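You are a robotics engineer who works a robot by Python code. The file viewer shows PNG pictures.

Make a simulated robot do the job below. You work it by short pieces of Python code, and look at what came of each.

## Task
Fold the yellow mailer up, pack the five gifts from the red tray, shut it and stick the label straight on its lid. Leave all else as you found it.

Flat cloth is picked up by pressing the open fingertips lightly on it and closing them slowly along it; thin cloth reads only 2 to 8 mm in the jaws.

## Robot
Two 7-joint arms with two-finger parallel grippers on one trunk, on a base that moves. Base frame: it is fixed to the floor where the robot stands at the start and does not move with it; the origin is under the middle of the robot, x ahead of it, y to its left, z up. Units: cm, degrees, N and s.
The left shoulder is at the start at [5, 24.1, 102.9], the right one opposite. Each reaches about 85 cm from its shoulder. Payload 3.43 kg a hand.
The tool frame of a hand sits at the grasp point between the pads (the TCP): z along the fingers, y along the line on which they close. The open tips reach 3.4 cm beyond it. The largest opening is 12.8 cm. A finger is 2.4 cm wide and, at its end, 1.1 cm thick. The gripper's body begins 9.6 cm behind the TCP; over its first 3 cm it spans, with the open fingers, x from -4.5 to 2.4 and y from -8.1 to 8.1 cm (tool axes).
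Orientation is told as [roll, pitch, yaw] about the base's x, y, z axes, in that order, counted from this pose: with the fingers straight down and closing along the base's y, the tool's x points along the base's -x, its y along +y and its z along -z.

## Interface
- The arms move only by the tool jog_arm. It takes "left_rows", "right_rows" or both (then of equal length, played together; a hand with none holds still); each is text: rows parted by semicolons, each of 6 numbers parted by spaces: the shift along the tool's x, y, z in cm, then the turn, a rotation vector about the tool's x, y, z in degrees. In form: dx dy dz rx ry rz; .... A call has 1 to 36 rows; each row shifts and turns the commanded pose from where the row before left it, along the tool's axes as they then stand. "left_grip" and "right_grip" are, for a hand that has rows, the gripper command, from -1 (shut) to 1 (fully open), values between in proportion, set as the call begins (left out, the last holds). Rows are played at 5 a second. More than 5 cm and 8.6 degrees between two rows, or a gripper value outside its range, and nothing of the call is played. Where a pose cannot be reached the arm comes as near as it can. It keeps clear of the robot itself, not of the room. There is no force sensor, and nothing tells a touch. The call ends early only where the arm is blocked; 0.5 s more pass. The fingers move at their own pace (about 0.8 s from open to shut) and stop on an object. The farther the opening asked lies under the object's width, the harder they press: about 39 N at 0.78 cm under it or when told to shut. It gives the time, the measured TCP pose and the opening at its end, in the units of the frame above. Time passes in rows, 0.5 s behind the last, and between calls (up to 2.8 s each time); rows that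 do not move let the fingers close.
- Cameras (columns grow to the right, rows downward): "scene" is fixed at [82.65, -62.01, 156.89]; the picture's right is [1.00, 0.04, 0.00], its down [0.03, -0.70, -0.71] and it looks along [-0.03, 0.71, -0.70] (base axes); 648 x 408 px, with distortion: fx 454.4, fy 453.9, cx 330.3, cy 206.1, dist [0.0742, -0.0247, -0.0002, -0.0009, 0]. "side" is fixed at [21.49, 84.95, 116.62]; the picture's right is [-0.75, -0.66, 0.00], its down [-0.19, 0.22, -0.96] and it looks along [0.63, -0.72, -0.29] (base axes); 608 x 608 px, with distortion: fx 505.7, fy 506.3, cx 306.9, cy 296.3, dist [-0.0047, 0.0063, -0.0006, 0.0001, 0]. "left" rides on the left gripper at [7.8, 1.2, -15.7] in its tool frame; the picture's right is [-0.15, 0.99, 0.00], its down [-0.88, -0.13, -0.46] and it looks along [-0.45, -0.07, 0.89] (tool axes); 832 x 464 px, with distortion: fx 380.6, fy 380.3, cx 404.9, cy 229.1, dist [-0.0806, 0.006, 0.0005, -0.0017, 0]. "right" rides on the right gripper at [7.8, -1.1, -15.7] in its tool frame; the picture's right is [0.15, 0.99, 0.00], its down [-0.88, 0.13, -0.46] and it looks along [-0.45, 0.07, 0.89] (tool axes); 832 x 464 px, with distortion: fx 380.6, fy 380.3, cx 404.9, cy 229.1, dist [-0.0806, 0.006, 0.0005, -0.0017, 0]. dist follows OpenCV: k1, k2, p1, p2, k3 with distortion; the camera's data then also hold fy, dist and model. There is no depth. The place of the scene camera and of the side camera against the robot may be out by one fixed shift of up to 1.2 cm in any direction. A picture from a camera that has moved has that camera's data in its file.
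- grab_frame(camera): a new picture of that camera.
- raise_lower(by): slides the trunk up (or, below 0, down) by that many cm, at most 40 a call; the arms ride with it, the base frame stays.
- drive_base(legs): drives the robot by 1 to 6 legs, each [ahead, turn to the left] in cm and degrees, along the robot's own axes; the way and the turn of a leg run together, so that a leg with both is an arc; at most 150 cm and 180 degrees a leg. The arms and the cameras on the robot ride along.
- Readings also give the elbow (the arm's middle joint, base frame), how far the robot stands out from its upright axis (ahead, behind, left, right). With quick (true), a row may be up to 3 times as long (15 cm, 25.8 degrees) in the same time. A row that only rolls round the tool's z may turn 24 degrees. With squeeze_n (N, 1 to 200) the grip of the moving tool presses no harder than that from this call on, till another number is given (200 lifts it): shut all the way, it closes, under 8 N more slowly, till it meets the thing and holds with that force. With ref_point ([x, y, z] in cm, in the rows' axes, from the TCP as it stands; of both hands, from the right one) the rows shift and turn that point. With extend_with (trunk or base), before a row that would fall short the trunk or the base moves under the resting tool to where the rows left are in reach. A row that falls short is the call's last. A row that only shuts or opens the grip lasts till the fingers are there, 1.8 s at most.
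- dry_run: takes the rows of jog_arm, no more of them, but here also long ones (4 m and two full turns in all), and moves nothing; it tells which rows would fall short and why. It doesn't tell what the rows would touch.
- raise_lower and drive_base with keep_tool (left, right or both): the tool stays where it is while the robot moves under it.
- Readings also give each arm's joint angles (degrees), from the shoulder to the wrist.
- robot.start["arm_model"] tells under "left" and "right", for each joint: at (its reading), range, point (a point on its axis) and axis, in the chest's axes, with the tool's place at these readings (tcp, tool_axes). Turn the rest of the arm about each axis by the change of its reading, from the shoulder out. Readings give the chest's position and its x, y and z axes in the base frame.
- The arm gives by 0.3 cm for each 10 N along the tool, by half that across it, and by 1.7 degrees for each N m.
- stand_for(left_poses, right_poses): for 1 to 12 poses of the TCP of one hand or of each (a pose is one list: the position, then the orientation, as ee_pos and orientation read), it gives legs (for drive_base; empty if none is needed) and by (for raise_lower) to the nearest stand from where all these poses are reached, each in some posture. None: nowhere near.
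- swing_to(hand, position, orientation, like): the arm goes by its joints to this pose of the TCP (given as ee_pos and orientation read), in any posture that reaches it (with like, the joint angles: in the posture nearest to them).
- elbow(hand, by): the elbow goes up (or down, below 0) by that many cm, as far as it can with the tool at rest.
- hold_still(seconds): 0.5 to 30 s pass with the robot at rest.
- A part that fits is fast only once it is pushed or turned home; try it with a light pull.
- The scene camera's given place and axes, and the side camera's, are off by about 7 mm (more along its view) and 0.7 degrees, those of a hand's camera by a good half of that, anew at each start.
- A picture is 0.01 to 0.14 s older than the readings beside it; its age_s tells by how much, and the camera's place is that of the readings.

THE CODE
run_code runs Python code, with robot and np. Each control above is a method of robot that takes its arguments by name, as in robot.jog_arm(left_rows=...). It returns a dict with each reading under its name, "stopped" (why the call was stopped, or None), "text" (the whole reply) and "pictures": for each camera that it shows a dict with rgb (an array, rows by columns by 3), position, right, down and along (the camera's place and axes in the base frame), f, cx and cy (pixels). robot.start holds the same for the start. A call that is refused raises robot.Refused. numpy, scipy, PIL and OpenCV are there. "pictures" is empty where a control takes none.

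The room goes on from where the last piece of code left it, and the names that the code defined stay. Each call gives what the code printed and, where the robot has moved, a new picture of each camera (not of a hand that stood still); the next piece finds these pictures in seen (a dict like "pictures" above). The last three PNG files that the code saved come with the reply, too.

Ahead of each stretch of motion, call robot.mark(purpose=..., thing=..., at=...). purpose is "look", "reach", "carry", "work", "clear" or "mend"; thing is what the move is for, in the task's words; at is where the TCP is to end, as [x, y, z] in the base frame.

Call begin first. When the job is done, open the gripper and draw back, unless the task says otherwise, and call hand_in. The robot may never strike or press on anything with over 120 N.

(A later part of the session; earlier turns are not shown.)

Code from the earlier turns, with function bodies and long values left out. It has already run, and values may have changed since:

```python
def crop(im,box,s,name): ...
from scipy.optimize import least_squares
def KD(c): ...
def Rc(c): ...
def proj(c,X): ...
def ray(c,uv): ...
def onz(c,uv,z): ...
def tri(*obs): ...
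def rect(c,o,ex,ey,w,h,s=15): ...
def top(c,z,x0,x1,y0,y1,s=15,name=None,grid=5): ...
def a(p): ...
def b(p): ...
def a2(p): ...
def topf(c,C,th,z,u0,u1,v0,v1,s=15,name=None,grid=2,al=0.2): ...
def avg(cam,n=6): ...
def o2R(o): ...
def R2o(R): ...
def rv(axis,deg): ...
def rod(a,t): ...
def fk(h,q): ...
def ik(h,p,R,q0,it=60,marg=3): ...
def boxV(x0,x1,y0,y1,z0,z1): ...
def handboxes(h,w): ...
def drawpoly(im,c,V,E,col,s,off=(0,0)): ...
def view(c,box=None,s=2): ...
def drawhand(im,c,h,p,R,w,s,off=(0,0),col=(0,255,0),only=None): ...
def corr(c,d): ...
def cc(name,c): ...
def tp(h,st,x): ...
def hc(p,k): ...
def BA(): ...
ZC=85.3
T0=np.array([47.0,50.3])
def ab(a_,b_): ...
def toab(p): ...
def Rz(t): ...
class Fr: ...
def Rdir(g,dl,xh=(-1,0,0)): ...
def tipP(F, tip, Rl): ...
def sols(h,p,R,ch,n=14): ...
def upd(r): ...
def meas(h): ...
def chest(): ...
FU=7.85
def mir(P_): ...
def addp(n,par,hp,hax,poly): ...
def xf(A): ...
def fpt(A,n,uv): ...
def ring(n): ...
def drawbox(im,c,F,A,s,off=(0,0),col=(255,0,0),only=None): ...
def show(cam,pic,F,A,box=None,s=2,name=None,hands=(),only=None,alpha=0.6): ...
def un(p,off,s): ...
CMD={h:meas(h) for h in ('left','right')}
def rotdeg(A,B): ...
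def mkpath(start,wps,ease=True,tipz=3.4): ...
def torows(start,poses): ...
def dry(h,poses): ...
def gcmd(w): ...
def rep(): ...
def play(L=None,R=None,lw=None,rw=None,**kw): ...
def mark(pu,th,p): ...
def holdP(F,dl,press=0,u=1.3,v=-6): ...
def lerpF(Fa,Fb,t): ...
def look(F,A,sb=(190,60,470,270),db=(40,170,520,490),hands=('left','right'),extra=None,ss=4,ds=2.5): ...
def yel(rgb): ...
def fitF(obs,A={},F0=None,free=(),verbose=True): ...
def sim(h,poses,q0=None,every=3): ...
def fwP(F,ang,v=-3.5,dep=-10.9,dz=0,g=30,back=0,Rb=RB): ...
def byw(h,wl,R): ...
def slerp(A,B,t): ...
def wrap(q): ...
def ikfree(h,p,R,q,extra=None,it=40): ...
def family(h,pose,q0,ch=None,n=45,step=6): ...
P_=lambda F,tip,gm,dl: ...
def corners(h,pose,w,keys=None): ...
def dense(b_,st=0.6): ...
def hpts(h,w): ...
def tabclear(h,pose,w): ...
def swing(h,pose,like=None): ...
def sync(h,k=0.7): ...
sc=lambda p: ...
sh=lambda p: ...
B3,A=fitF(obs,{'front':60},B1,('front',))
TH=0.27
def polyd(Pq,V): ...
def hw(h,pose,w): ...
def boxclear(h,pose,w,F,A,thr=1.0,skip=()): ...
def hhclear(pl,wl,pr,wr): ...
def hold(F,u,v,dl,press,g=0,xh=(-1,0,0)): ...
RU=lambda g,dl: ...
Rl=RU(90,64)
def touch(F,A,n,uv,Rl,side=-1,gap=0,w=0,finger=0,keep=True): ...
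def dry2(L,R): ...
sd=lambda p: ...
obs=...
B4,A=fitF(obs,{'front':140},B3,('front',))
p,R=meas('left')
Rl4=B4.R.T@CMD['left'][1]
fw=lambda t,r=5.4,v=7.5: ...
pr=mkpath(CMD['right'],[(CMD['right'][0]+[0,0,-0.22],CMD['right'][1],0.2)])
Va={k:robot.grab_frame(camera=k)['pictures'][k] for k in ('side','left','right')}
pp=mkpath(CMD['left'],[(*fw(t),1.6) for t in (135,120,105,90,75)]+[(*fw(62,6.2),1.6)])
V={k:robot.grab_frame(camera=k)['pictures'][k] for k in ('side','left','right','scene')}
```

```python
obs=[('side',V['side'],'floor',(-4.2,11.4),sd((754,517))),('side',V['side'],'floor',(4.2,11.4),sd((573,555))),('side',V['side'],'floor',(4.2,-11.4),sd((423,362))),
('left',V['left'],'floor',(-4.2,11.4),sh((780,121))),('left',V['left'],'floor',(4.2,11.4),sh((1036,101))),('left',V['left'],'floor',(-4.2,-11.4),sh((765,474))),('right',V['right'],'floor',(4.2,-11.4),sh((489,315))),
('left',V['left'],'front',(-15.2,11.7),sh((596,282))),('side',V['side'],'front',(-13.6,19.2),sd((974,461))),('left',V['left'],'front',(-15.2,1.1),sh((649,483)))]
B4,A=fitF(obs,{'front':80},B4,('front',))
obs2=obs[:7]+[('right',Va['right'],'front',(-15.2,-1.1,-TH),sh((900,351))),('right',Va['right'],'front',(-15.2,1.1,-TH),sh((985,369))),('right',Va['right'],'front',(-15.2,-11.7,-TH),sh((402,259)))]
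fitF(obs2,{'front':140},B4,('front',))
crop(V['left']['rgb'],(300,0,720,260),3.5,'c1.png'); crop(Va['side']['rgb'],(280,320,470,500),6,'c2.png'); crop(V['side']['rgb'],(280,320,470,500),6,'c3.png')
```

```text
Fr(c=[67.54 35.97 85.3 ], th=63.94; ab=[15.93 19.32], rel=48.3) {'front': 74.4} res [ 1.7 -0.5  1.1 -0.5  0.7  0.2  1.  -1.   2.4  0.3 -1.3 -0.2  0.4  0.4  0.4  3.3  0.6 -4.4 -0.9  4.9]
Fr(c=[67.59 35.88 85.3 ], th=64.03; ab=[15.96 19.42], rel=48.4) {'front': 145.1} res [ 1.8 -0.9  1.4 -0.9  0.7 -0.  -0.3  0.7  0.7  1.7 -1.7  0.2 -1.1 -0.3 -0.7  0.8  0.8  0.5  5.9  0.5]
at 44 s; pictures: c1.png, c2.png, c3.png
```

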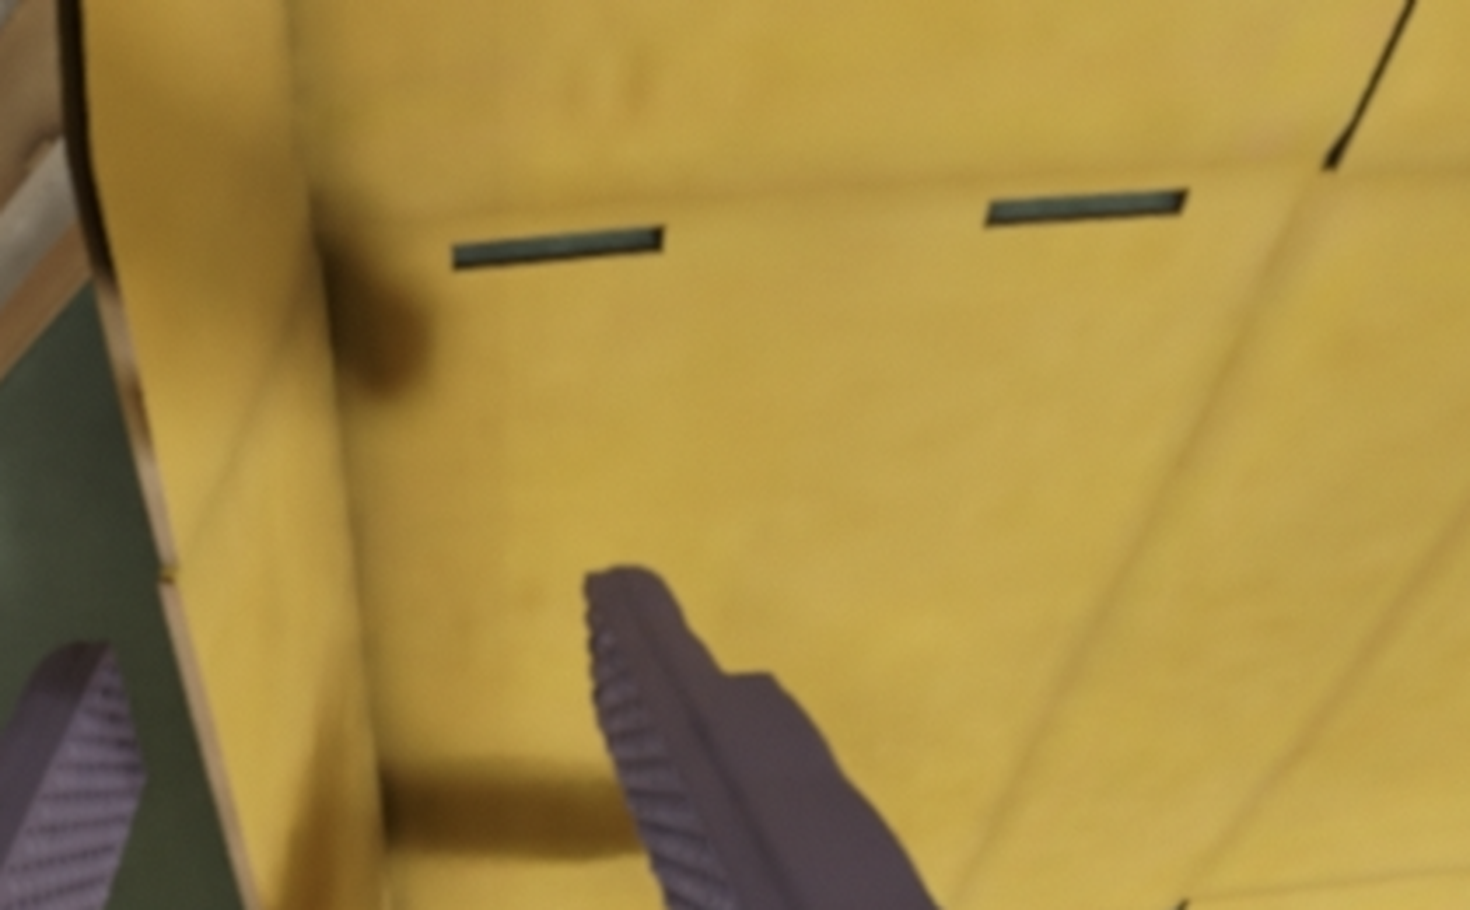

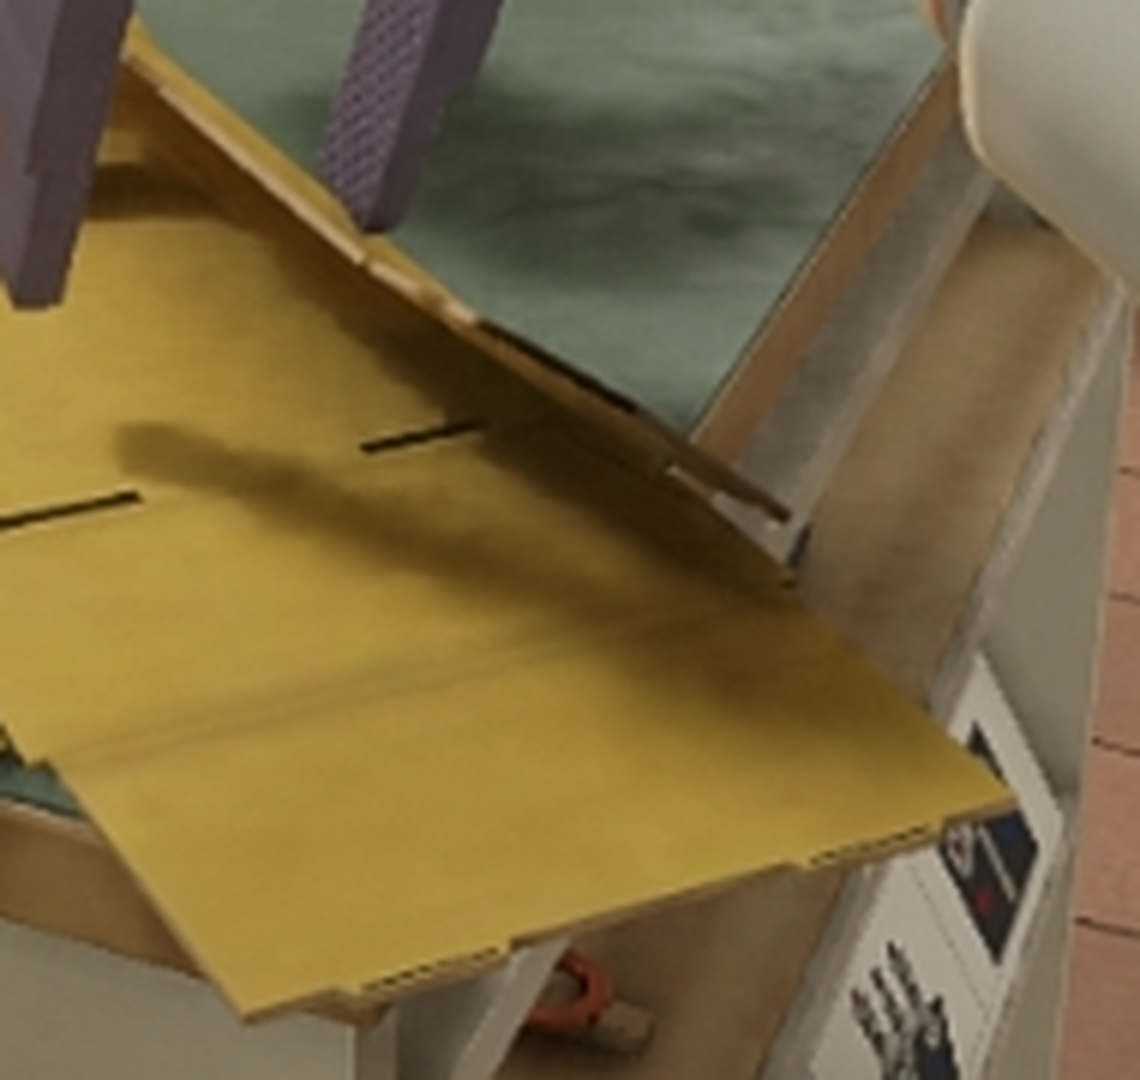

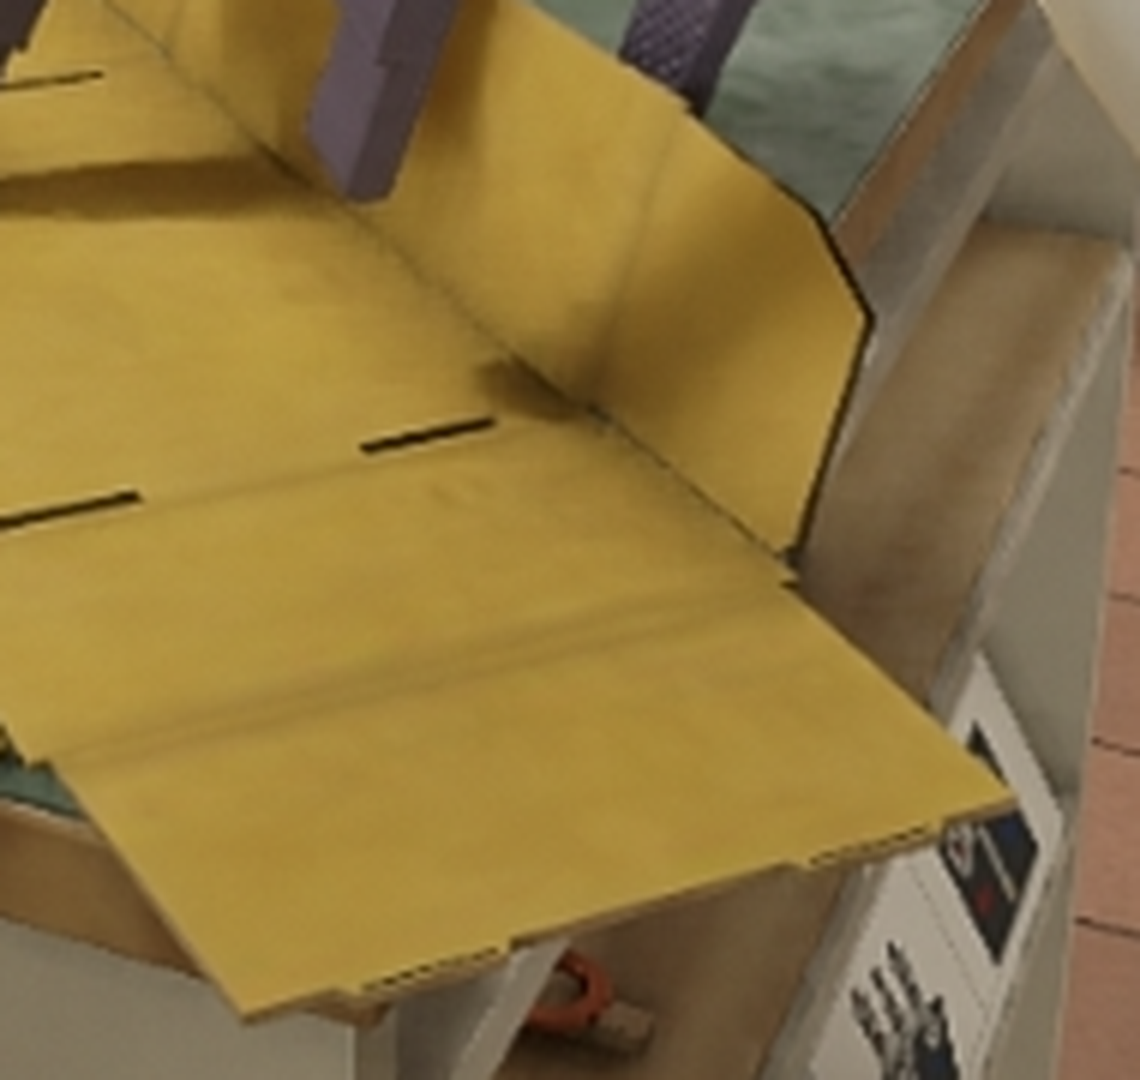

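```python
Rl4=B4.R.T@CMD['left'][1]
def fe(ph,wa=76,r=5.5,hh=2.6,gap=0): return touch(B4,{'front':wa,'feL':ph},'feL',(-FU-hh,11.7+r),Rl4,w=7,finger=-1,gap=gap)
st_=fe(0,gap=1.6)
wps=[(*st_,2.2)]+[(*fe(ph),1.5) for ph in (20,40,60,80,100,120,140,155,167)]
pp=mkpath(CMD['left'],wps)
for ph in (0,20,60,100,140,167):
    l=fe(ph); print(ph,B4.l(l[0]+l[1]@[0,-4.05,3.4]),hhclear(l,7,CMD['right'],0),boxclear('left',l,7,B4,{'front':76,'feL':ph}))
for l in pp[:6]: print(boxclear('left',l,7,B4,{'front':75}))
dry('left',pp)
```

```text
0 [-9.35 18.13  2.31] (18.4, 'tipm', 'body') {'feL': (0.0, 'tipm')}
20 [-7.52 17.94  2.76] (17.8, 'tipm', 'body') {'feL': (0.0, 'tipm')}
60 [-4.61 15.66  3.49] (15.3, 'tipm', 'body') {'feL': (0.0, 'tipm')}
100 [-2.92 12.04  3.91] (12.0, 'tipm', 'body') {'feL': (0.0, 'tipm')}
140 [-4.58  8.69  3.49] (9.0, 'tipm', 'body') {'feL': (0.0, 'tipm')}
167 [-6.67  6.92  2.97] (7.7, 'finm', 'body') {'feL': (0.0, 'tipm')}
{}
{}
{'feL': (0.9, 'tipm')}
{'feL': (0.8, 'tipm')}
{'feL': (0.7, 'finm')}
{'feL': (0.6, 'tipm')}
every row is in reach
at 44 s; pictures: scene, side
```

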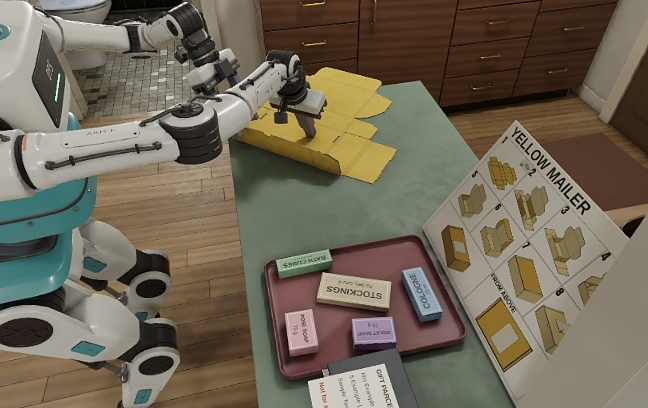

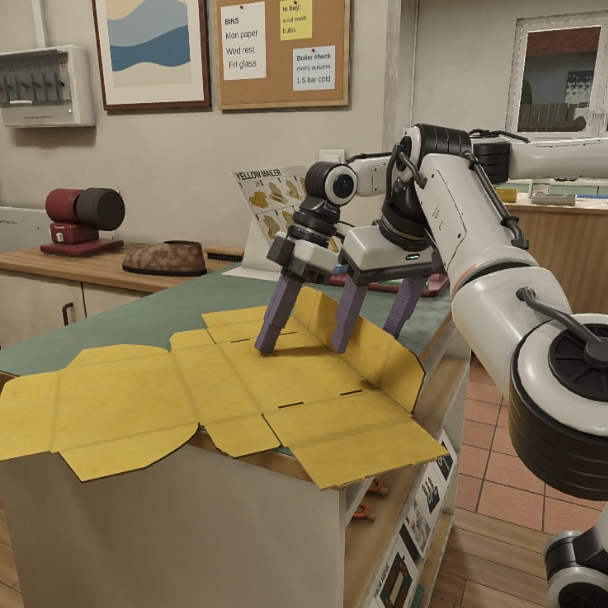

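```python
mark('work','yellow mailer left front ear',pp[-1][0])
play(L=pp)
def G(*names): return {k:robot.grab_frame(camera=k)['pictures'][k] for k in names}
Va=G('side','left','right')
show('side',Va['side'],B4,{'front':76,'feL':167},(200,240,500,480),4,'d1.png',alpha=.4)
show('left',Va['left'],B4,{'front':76,'feL':167},None,1.7,'d2.png',alpha=.5)
show('right',Va['right'],B4,{'front':76,'feL':167},None,1.7,'d3.png',alpha=.5)
```

```text
["left joints allow a turn about the tool's z of: [190.0, -180.0]"]
left meas [58.56 37.32 91.39] dev [ 0.01 -0.01  0.06] rot [-0.08  0.03 -0.31] w 6.95 q [ 56.  39. -49. 108.  64. -88.  10.] elb [25.06, 55.14, 101.24]
right meas [72.66 34.72 88.91] dev [0.15 0.15 0.63] rot [ 0.24 -0.2   0.09] w 0.0 q [ 88.   2. -95.  52.  89. -60.   5.] elb [57.61, -2.16, 112.79]
t 48.5 chest z 114.04
at 49 s; pictures: scene, left, side, d1.png, d2.png, d3.png
```

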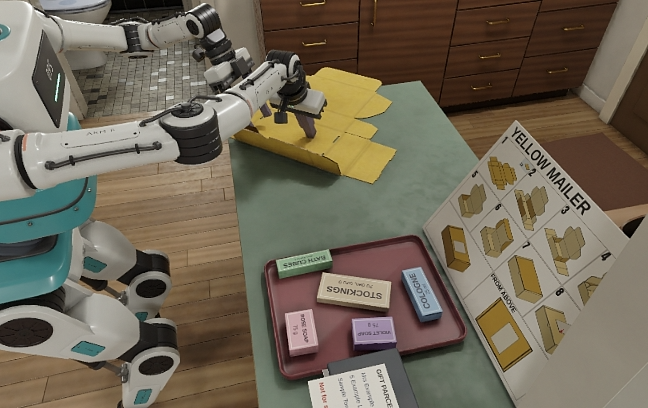

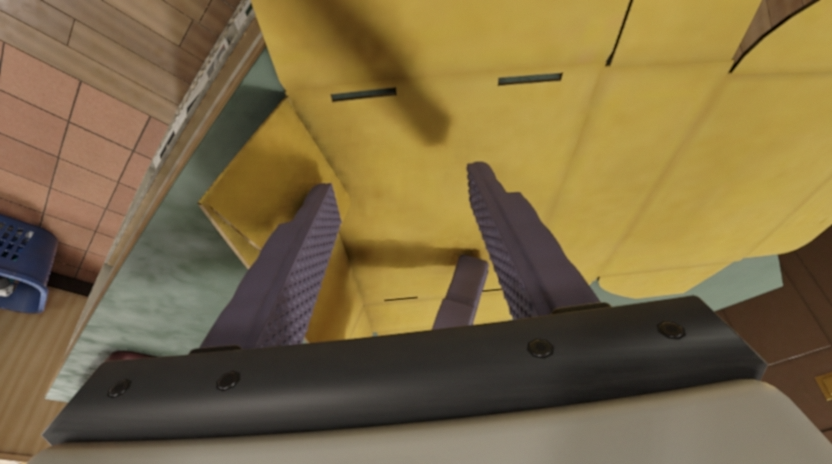

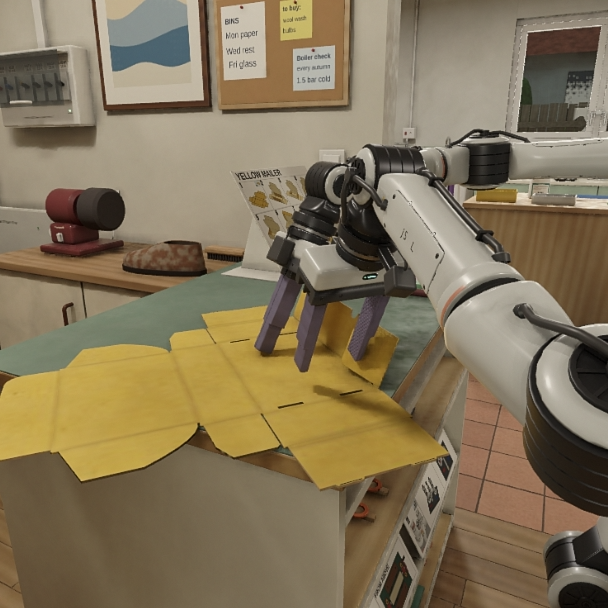

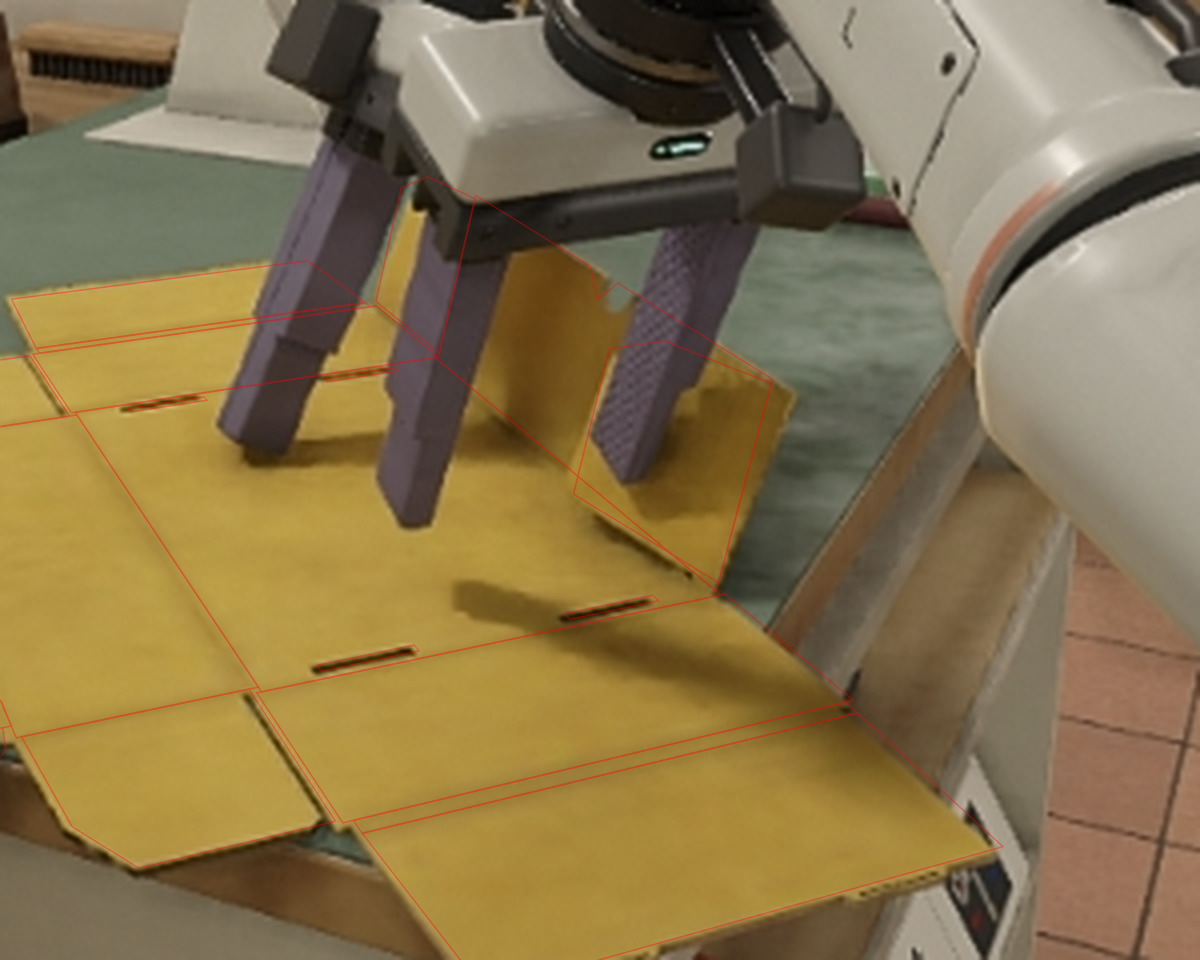

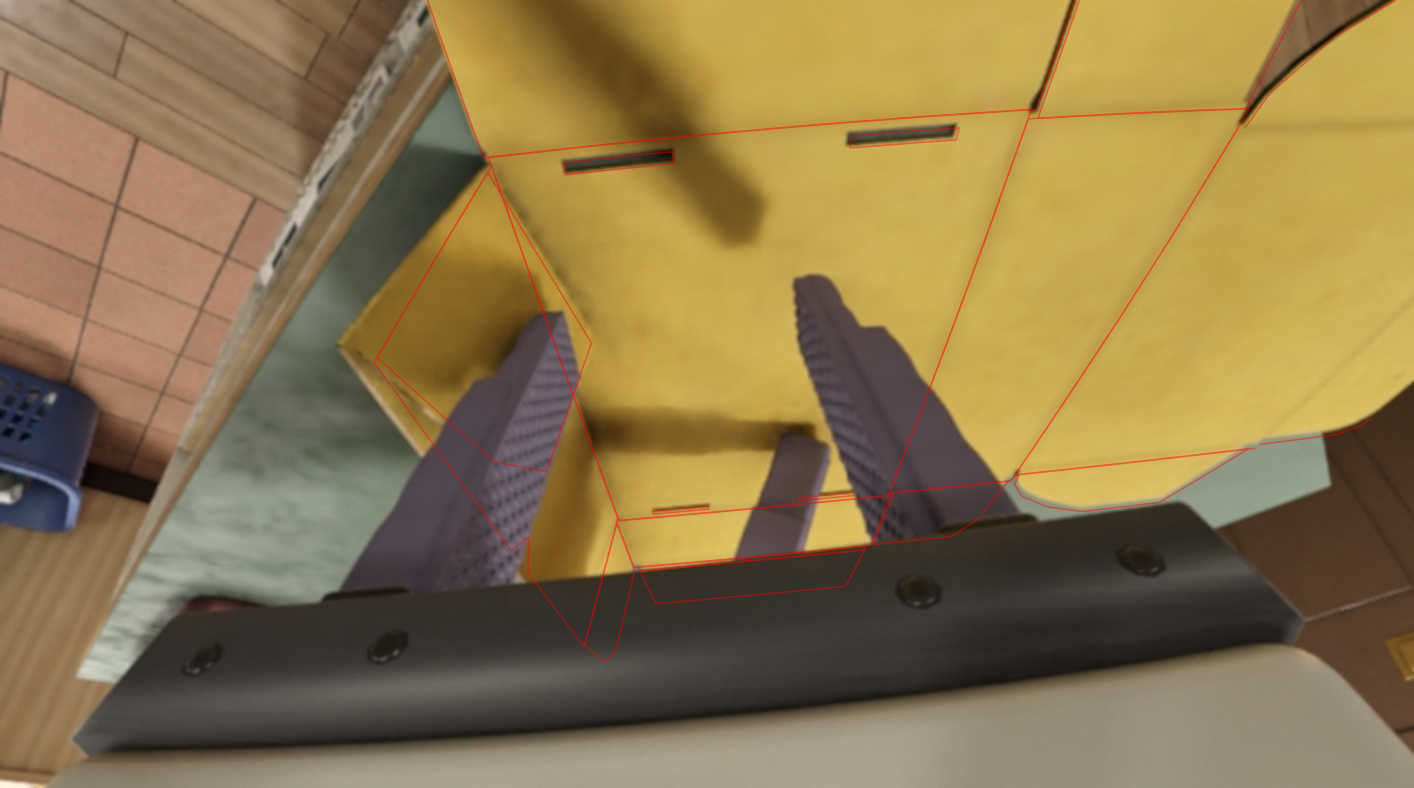

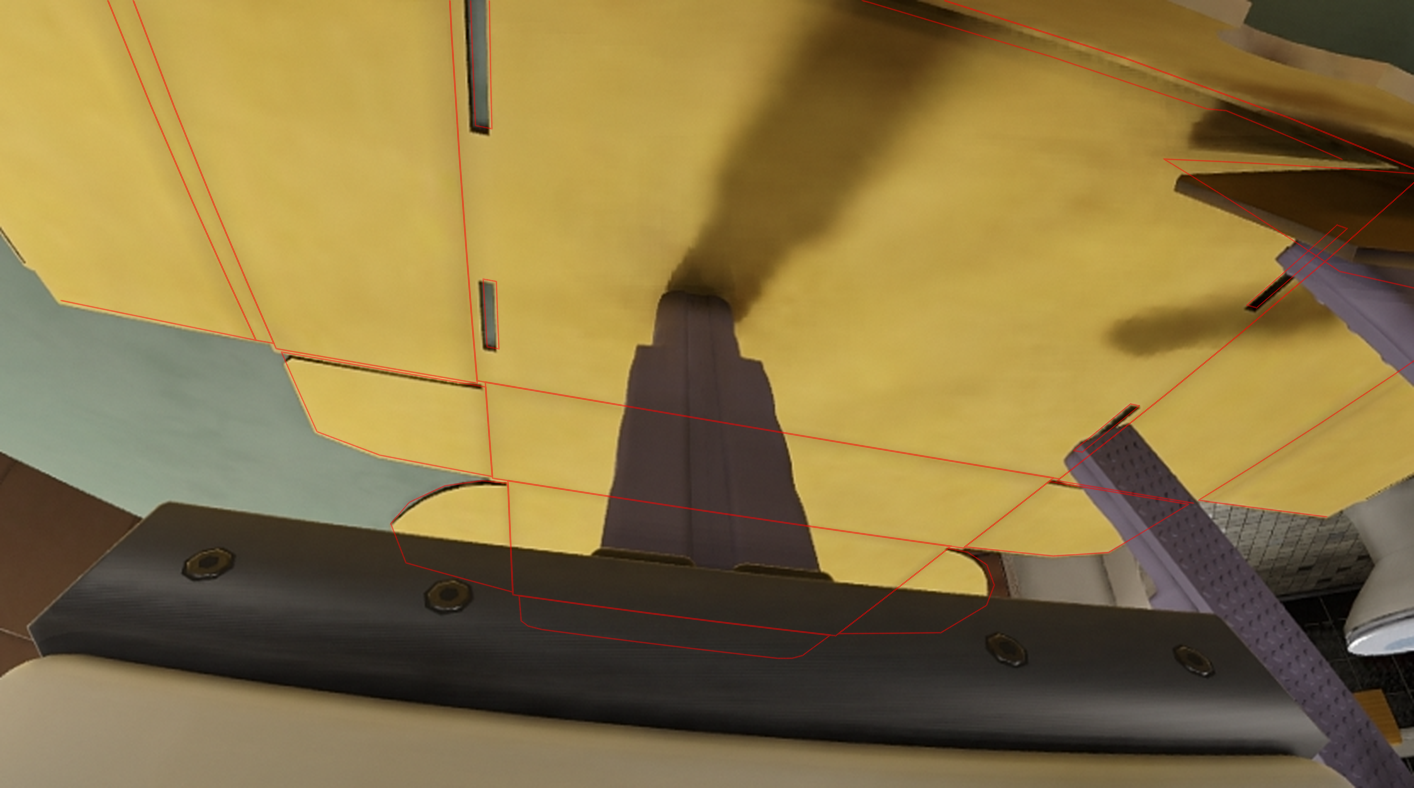

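```python
pp=mkpath(CMD['left'],[(*fe(176,wa=75),0.6)])+[fe(176,wa=75)]
pp+=mkpath(pp[-1],[(*fe(ph),2) for ph in (160,135,110,90)]+[(*fe(65,gap=1.2),2)])
play(L=pp)
V=G('side','left','right','scene')
A={'front':75,'feL':88}
show('side',V['side'],B4,A,(200,240,500,480),4,'d1.png',alpha=.4)
show('left',V['left'],B4,A,None,1.7,'d2.png',alpha=.5)
show('right',V['right'],B4,A,None,1.7,'d3.png',alpha=.5)
```

```text
["left joints allow a turn about the tool's z of: [180.0, -180.0]"]
left meas [50.83 42.91 91.78] dev [-0.07 -0.18 -0.  ] rot [-0.08  0.03 -0.21] w 6.96 q [ 49.  58. -42. 119.  74. -83.   6.] elb [15.61, 59.07, 103.55]
right meas [72.66 34.72 88.91] dev [0.15 0.15 0.63] rot [ 0.24 -0.2   0.09] w 0.0 q [ 88.   2. -95.  52.  90. -60.   5.] elb [57.47, -2.36, 113.2]
t 52.1 chest z 114.0
at 52 s; pictures: scene, left, side, d1.png, d2.png, d3.png
```

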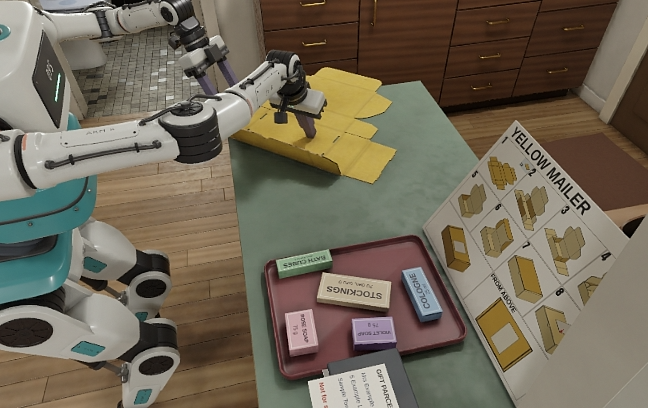

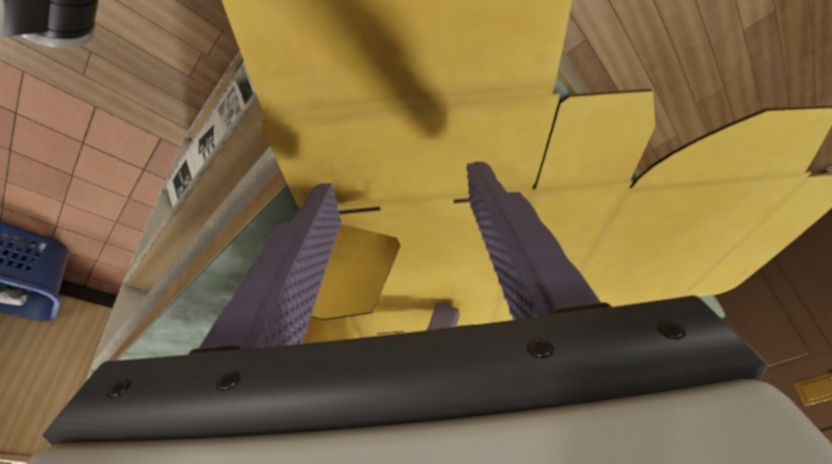

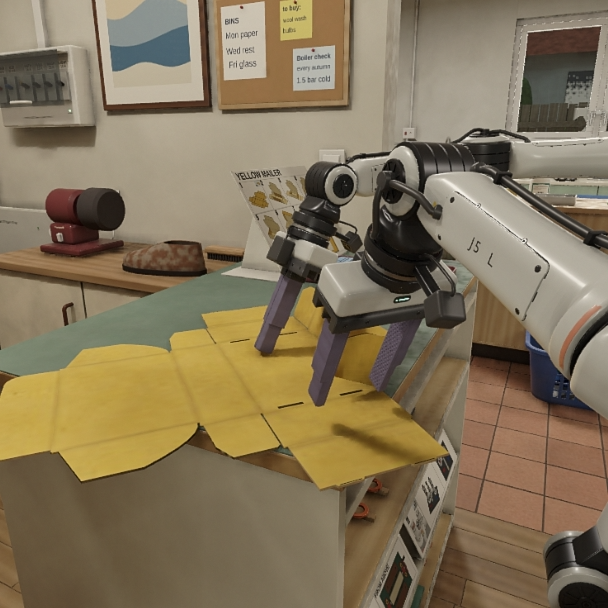

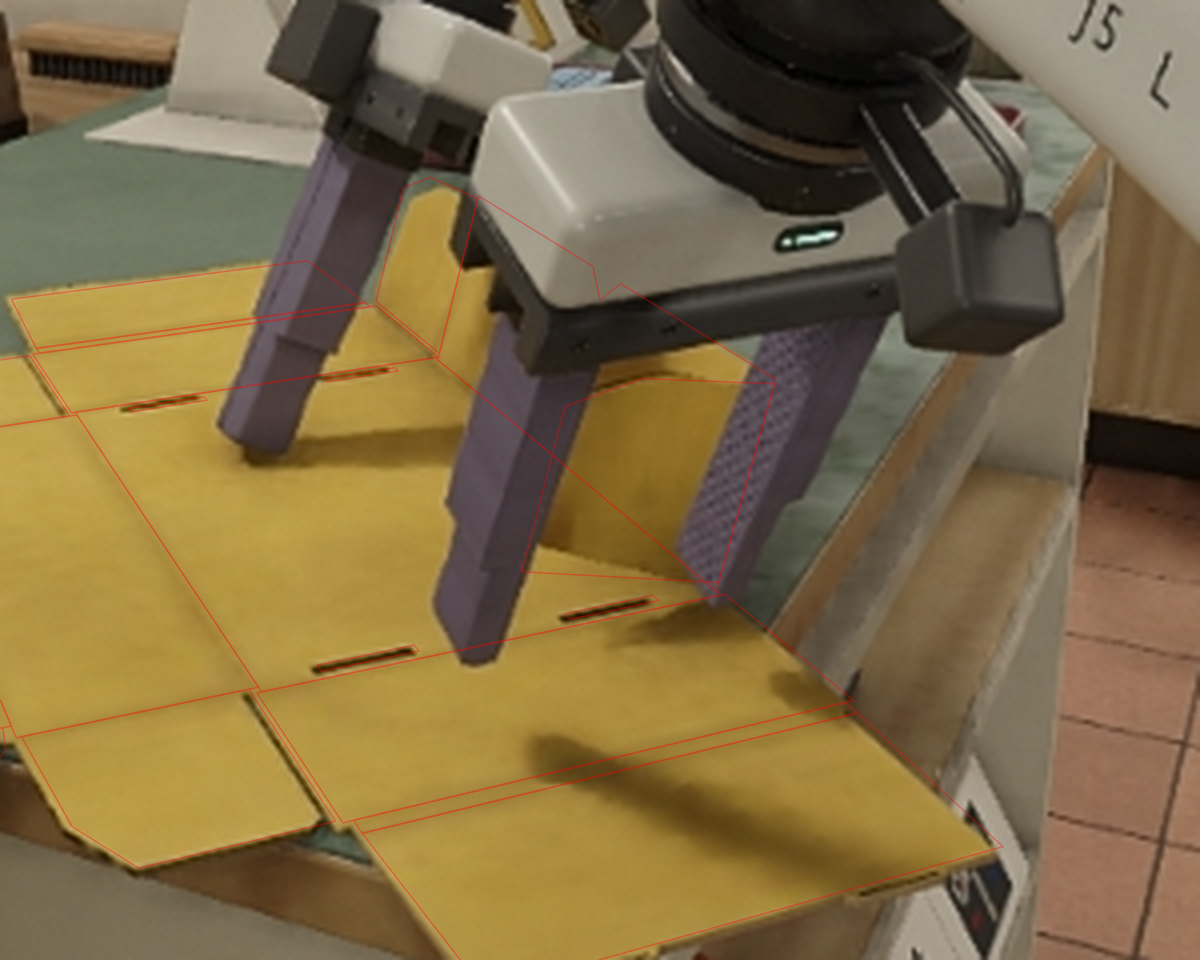

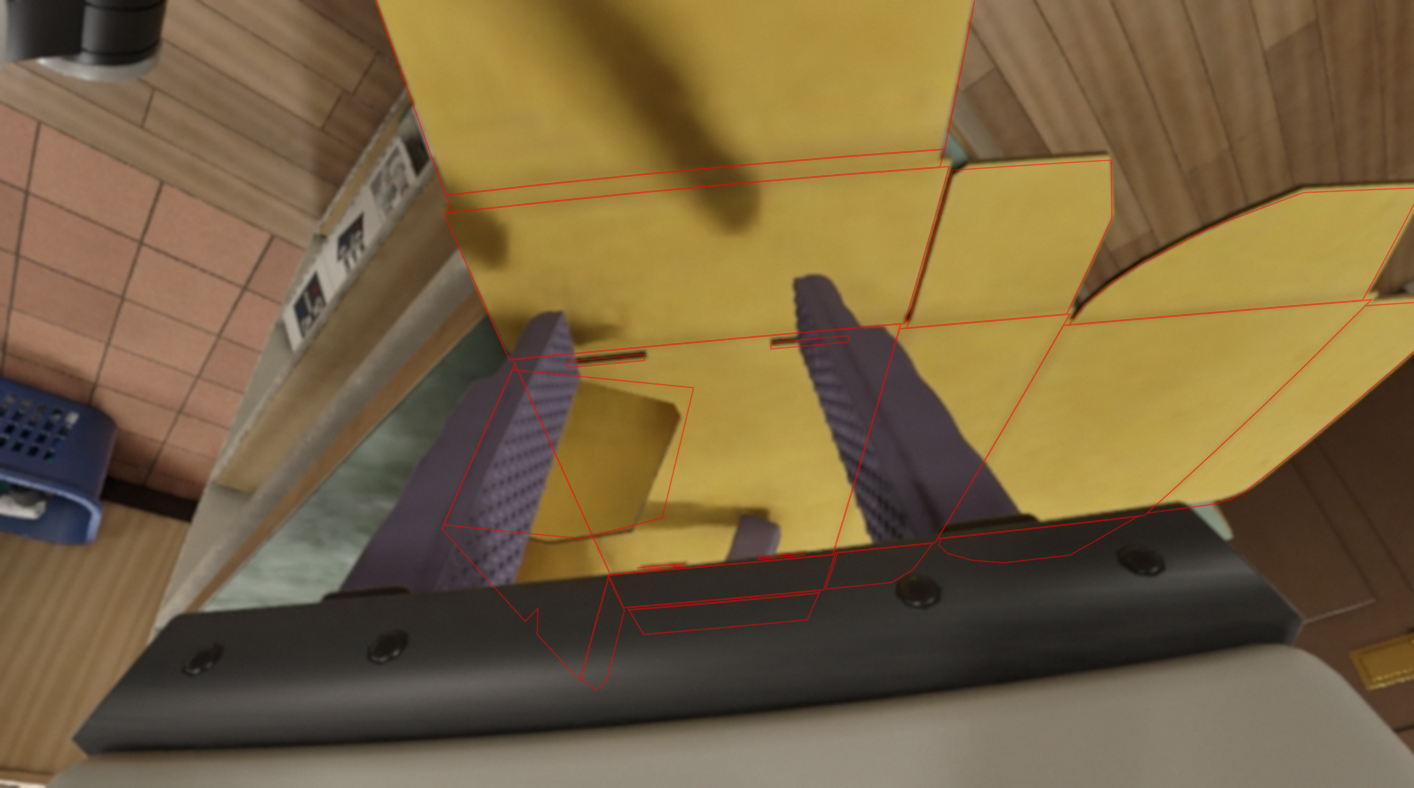

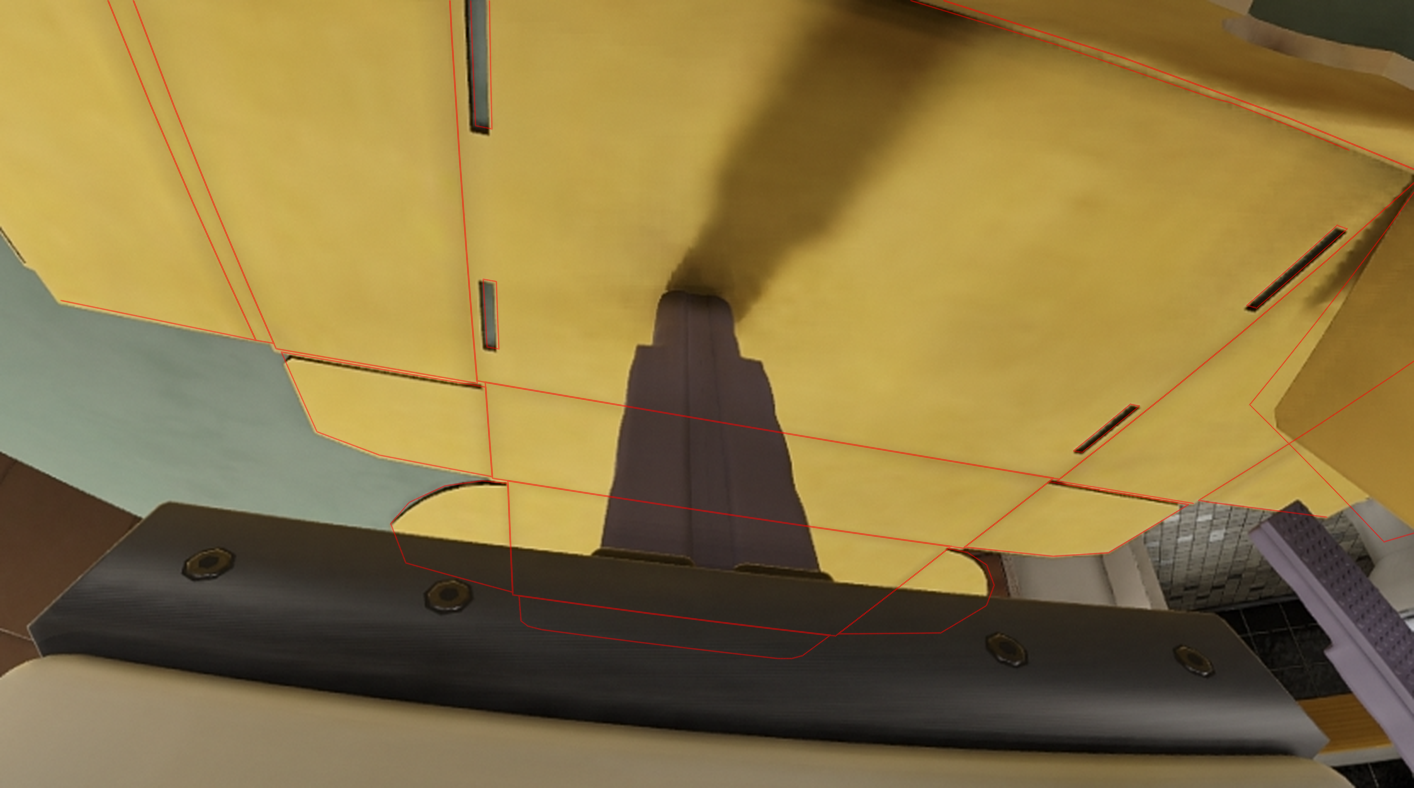

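```python
def fitA(obs,F,A,free):
    cs={id(o[1]):cc(o[0],o[1]) for o in obs}
    def res(x):
        A2=dict(A); A2.update(dict(zip(free,x))); T=xf(A2)
        return np.concatenate([proj(cs[id(o[1])],F.w(T[o[2]][0]@np.r_[o[3],0][:3]+T[o[2]][1]))-o[4] for o in obs])
    s=least_squares(res,[A.get(k,0) for k in free],loss='soft_l1'); A2=dict(A); A2.update({k:round(float(x),1) for k,x in zip(free,s.x)}); print(A2,np.round(s.fun,1)); return A2
A=fitA([('left',V['left'],'feL',(-8.15,19.2,-TH),sh((679,408))),('left',V['left'],'feL',(-13.6,19.2,-TH),sh((634,530))),('right',V['right'],'feL',(-8.15,19.2),sh((1274,410)))],B4,A,('front','feL'))
print(B4.l(np.r_[T0,ZC]))
for u in (12,15,18,20,22,25): 
    vs=np.arange(0,25,.1); b_=toab(B4.w(np.c_[np.full_like(vs,u),vs,0*vs]))[:,1]; print(u,'table edge at v',vs[np.argmax(b_<0)].round(1))
```

```text
{'front': 68.5, 'feL': 86.8} [ 3.7 -5.7 -0.5  0.6 -0.5  6.2]
[ 3.85 24.74  0.  ]
12 table edge at v 15.6
15 table edge at v 12.3
18 table edge at v 8.9
20 table edge at v 6.6
22 table edge at v 4.4
25 table edge at v 1.0
at 52 s; pictures: none, as the robot has not moved
```

```python
A0=dict(A)
def bw(t,r,g,dl,gap=0,F=None,v=9.3):
    F=F or B4; Rl=RU(g,dl)
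    return touch(F,{'back':t},'back',(FU+r,v),Rl,gap=gap)
def RU(g,dl):
    g_,d_=np.radians([g,dl]); z=np.array([np.cos(g_)*np.cos(d_),-np.sin(g_)*np.cos(d_),-np.sin(d_)]); x=np.array([-np.cos(g_)*np.sin(d_),np.sin(g_)*np.sin(d_),-np.cos(d_)]); return np.c_[x,np.cross(z,x),z]
pl=mkpath(CMD['left'],[(*tipP(B4,[8,22,5],RU(85,42)),3),(*tipP(B4,[16,23,1.5],RU(78,16)),3),(*tipP(B4,[18,19.5,-2.6],RU(75,4)),2.5),(*tipP(B4,[20.5,9.3,-2.6],RU(75,4)),2.2)])
h2=hold(B4,-2.5,-4,65,0.6)
pr=mkpath(CMD['right'],[(CMD['right'][0]+[0,0,1.5],CMD['right'][1],1),(h2[0]+[0,0,1.5],h2[1],1.6),(*h2,0.6)])
ARC=[(0,12.7,75,4),(10,12.5,78,5),(22,11,82,7),(35,8.5,87,10),(48,6.4,90,14),(62,5.8,90,20),(78,5.8,90,27),(95,5.8,90,30),(110,5.8,90,30),(125,5.7,90,30),(138,5.6,90,30)]
pp=mkpath(pl[-1],[(*bw(*x),1.3) for x in ARC])
print(len(pl),len(pr),len(pp))
for l in pl[::2]: print(tabclear('left',l,0),boxclear('left',l,0,B4,A0,1.5))
for x in ARC:
    l=bw(*x); A1=dict(A0,back=x[0],lid=min(0,120-x[0])); print(x,B4.l(l[0]+3.4*l[1][:,2]),tabclear('left',l,0),boxclear('left',l,0,B4,A1,1.0),boxclear('right',h2,0,B4,A1))
sim('left',pl+pp,every=5); dry2(pl+pp,pr)
```

```text
16 9 19
(3.3, 'tipm') {}
(3.9, 'tipp') {}
(4.1, 'tipm') {}
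(5.6, 'tipm') {}
(6.6, 'tipm') {}
(5.6, 'tipm') {}
(3.6, 'tipm') {'wingL': (1.0, 'tipp')}
(1.6, 'tipm') {'lid': (1.1, 'tipm'), 'wingL': (0.7, 'finp')}
(0, 12.7, 75, 4) [20.53  9.3  -1.39] (1.2, 'tipm') {'lid': (0.0, 'tipp'), 'beL': (1.0, 'body'), 'wingL': (0.0, 'tipp')} {'floor': (0.0, 'tipp')}
(10, 12.5, 78, 5) [21.15  9.3   0.79] (1.8, 'tipm') {'lid': (0.0, 'tipp'), 'wingL': (0.0, 'tipp')} {'floor': (0.0, 'tipp')}
(22, 11, 82, 7) [19.14  9.3   2.76] (1.8, 'tipm') {'lid': (0.0, 'tipm'), 'wingL': (0.0, 'tipp')} {'floor': (0.0, 'tipp')}
(35, 8.5, 87, 10) [15.98  9.3   3.55] (2.6, 'tipm') {'back': (0.8, 'tipm'), 'lid': (0.0, 'tipm'), 'beL': (0.4, 'finm'), 'wingL': (0.0, 'tipp')} {'floor': (0.0, 'tipp')}
(48, 6.4, 90, 14) [13.35  9.3   3.49] (2.6, 'tipm') {'back': (0.0, 'tipm'), 'lid': (0.1, 'tipm'), 'beL': (0.0, 'tipm'), 'wingL': (0.1, 'finp')} {'floor': (0.0, 'tipp')}
(62, 5.8, 90, 20) [11.83  9.3   3.94] (3.0, 'tipp') {'back': (0.0, 'tipm'), 'lid': (0.5, 'tipm'), 'beL': (0.0, 'tipm'), 'wingL': (0.3, 'finp')} {'floor': (0.0, 'tipp')}
(78, 5.8, 90, 27) [10.34  9.3   4.64] (3.8, 'tipp') {'back': (0.0, 'tipm'), 'lid': (0.2, 'tipm'), 'beL': (0.0, 'tipm'), 'wingL': (0.0, 'finm')} {'floor': (0.0, 'tipp')}
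(95, 5.8, 90, 30) [8.63 9.3  6.5 ] (5.7, 'tipm') {'back': (0.0, 'tipm'), 'lid': (0.1, 'tipm'), 'beL': (0.0, 'tipm'), 'wingL': (0.0, 'finm')} {'floor': (0.0, 'tipp')}
(110, 5.8, 90, 30) [7.14 9.3  6.51] (5.7, 'tipp') {'back': (0.0, 'tipm'), 'lid': (0.4, 'tipm'), 'beL': (0.3, 'tipm'), 'wingL': (0.2, 'finm')} {'floor': (0.0, 'tipp')}
(125, 5.7, 90, 30) [5.82 9.3  5.79] (5.0, 'tipm') {'back': (0.0, 'tipm'), 'lid': (0.8, 'tipm'), 'beL': (0.5, 'tipm'), 'wingL': (0.8, 'finm')} {'floor': (0.0, 'tipp')}
(138, 5.6, 90, 30) [4.89 9.3  4.92] (4.1, 'tipp') {'back': (0.0, 'tipm'), 'beL': (0.6, 'tipm')} {'floor': (0.0, 'tipp'), 'lid': (0.8, 'plug'), 'tuck': (0.5, 'wrist')}
0 [ 46.  62. -40. 120.  75. -78.   4.] elb [ 17.  51. -10.] wr [38. 31. -1.] 0.0 0.0
5 [ 11.  88. -32. 106. 139. -22. -66.] elb [ 7. 55. -2.] wr [ 34.  48. -12.] 0.0 0.0
10 [   5.   49.  -14.   76.  155.  -35. -110.] elb [  9.  47. -21.] wr [ 37.  49. -29.] 0.0 0.0
15 [  23.   40.  -26.   64.  149.  -32. -107.] elb [ 16.  43. -22.] wr [ 45.  44. -29.] 0.0 0.0
20 [ 29.  49. -33.  70. 147. -33. -95.] elb [ 17.  47. -18.] wr [ 46.  46. -23.] 0.0 0.0
25 [ 34.  59. -44.  83. 141. -33. -82.] elb [ 16.  50. -14.] wr [ 45.  44. -18.] 0.0 0.0
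30 [ 60.  68. -69. 100. 110. -30. -37.] elb [17. 52. -6.] wr [44. 39. -9.] 0.0 0.0
34 [ 60.  70. -73. 108. 100. -24. -26.] elb [16. 53. -6.] wr [ 41.  36. -10.] 0.0 0.0
every row is in reach
at 52 s; pictures: scene, side
```

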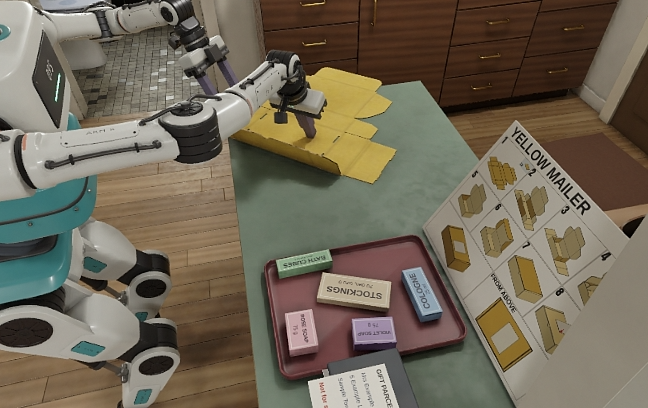

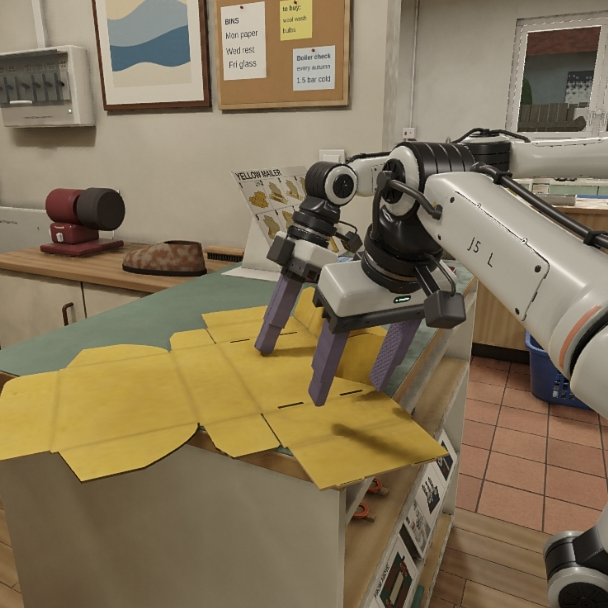

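```python
mark('reach','yellow mailer lid',pl[-1][0])
play(L=pl,R=pr,lw=0)
V=look(B4,A0,sb=(130,40,450,250),db=(0,200,608,608),ds=2,extra='left')
ARC=[(0,12.7,75,4),(10,12.5,79,5),(22,11,85,7),(35,8.5,92,10),(48,6.2,98,14),(62,5.6,99,20),(78,5.5,98,26),(95,5.5,96,30),(110,5.6,93,30),(125,5.6,90,30),(138,5.6,90,30)]
pp=mkpath(CMD['left'],[(*bw(*x),1.2) for x in ARC]); dry('left',pp)
```

```text
["left joints allow a turn about the tool's z of: [80.0, -280.0]", "right joints allow a turn about the tool's z of: [150.0, -190.0]"]
left meas [65.05 59.14 82.94] dev [0.19 0.02 0.  ] rot [ 0.05 -0.11 -0.04] w 0.0 q [ 21.  35. -16.  65. 134. -35. -99.] elb [15.6, 50.55, 90.86]
right meas [69.59 30.65 88.79] dev [ 0.19 -0.03  0.54] rot [ 0.31 -0.05  0.01] w 0.0 q [  92.   12. -100.   74.   85.  -57.   22.] elb [59.25, -7.42, 114.61]
t 55.8 chest z 113.9
every row is in reach
at 56 s; pictures: scene, right, left, side, c1.png, c2.png, c3.png
```

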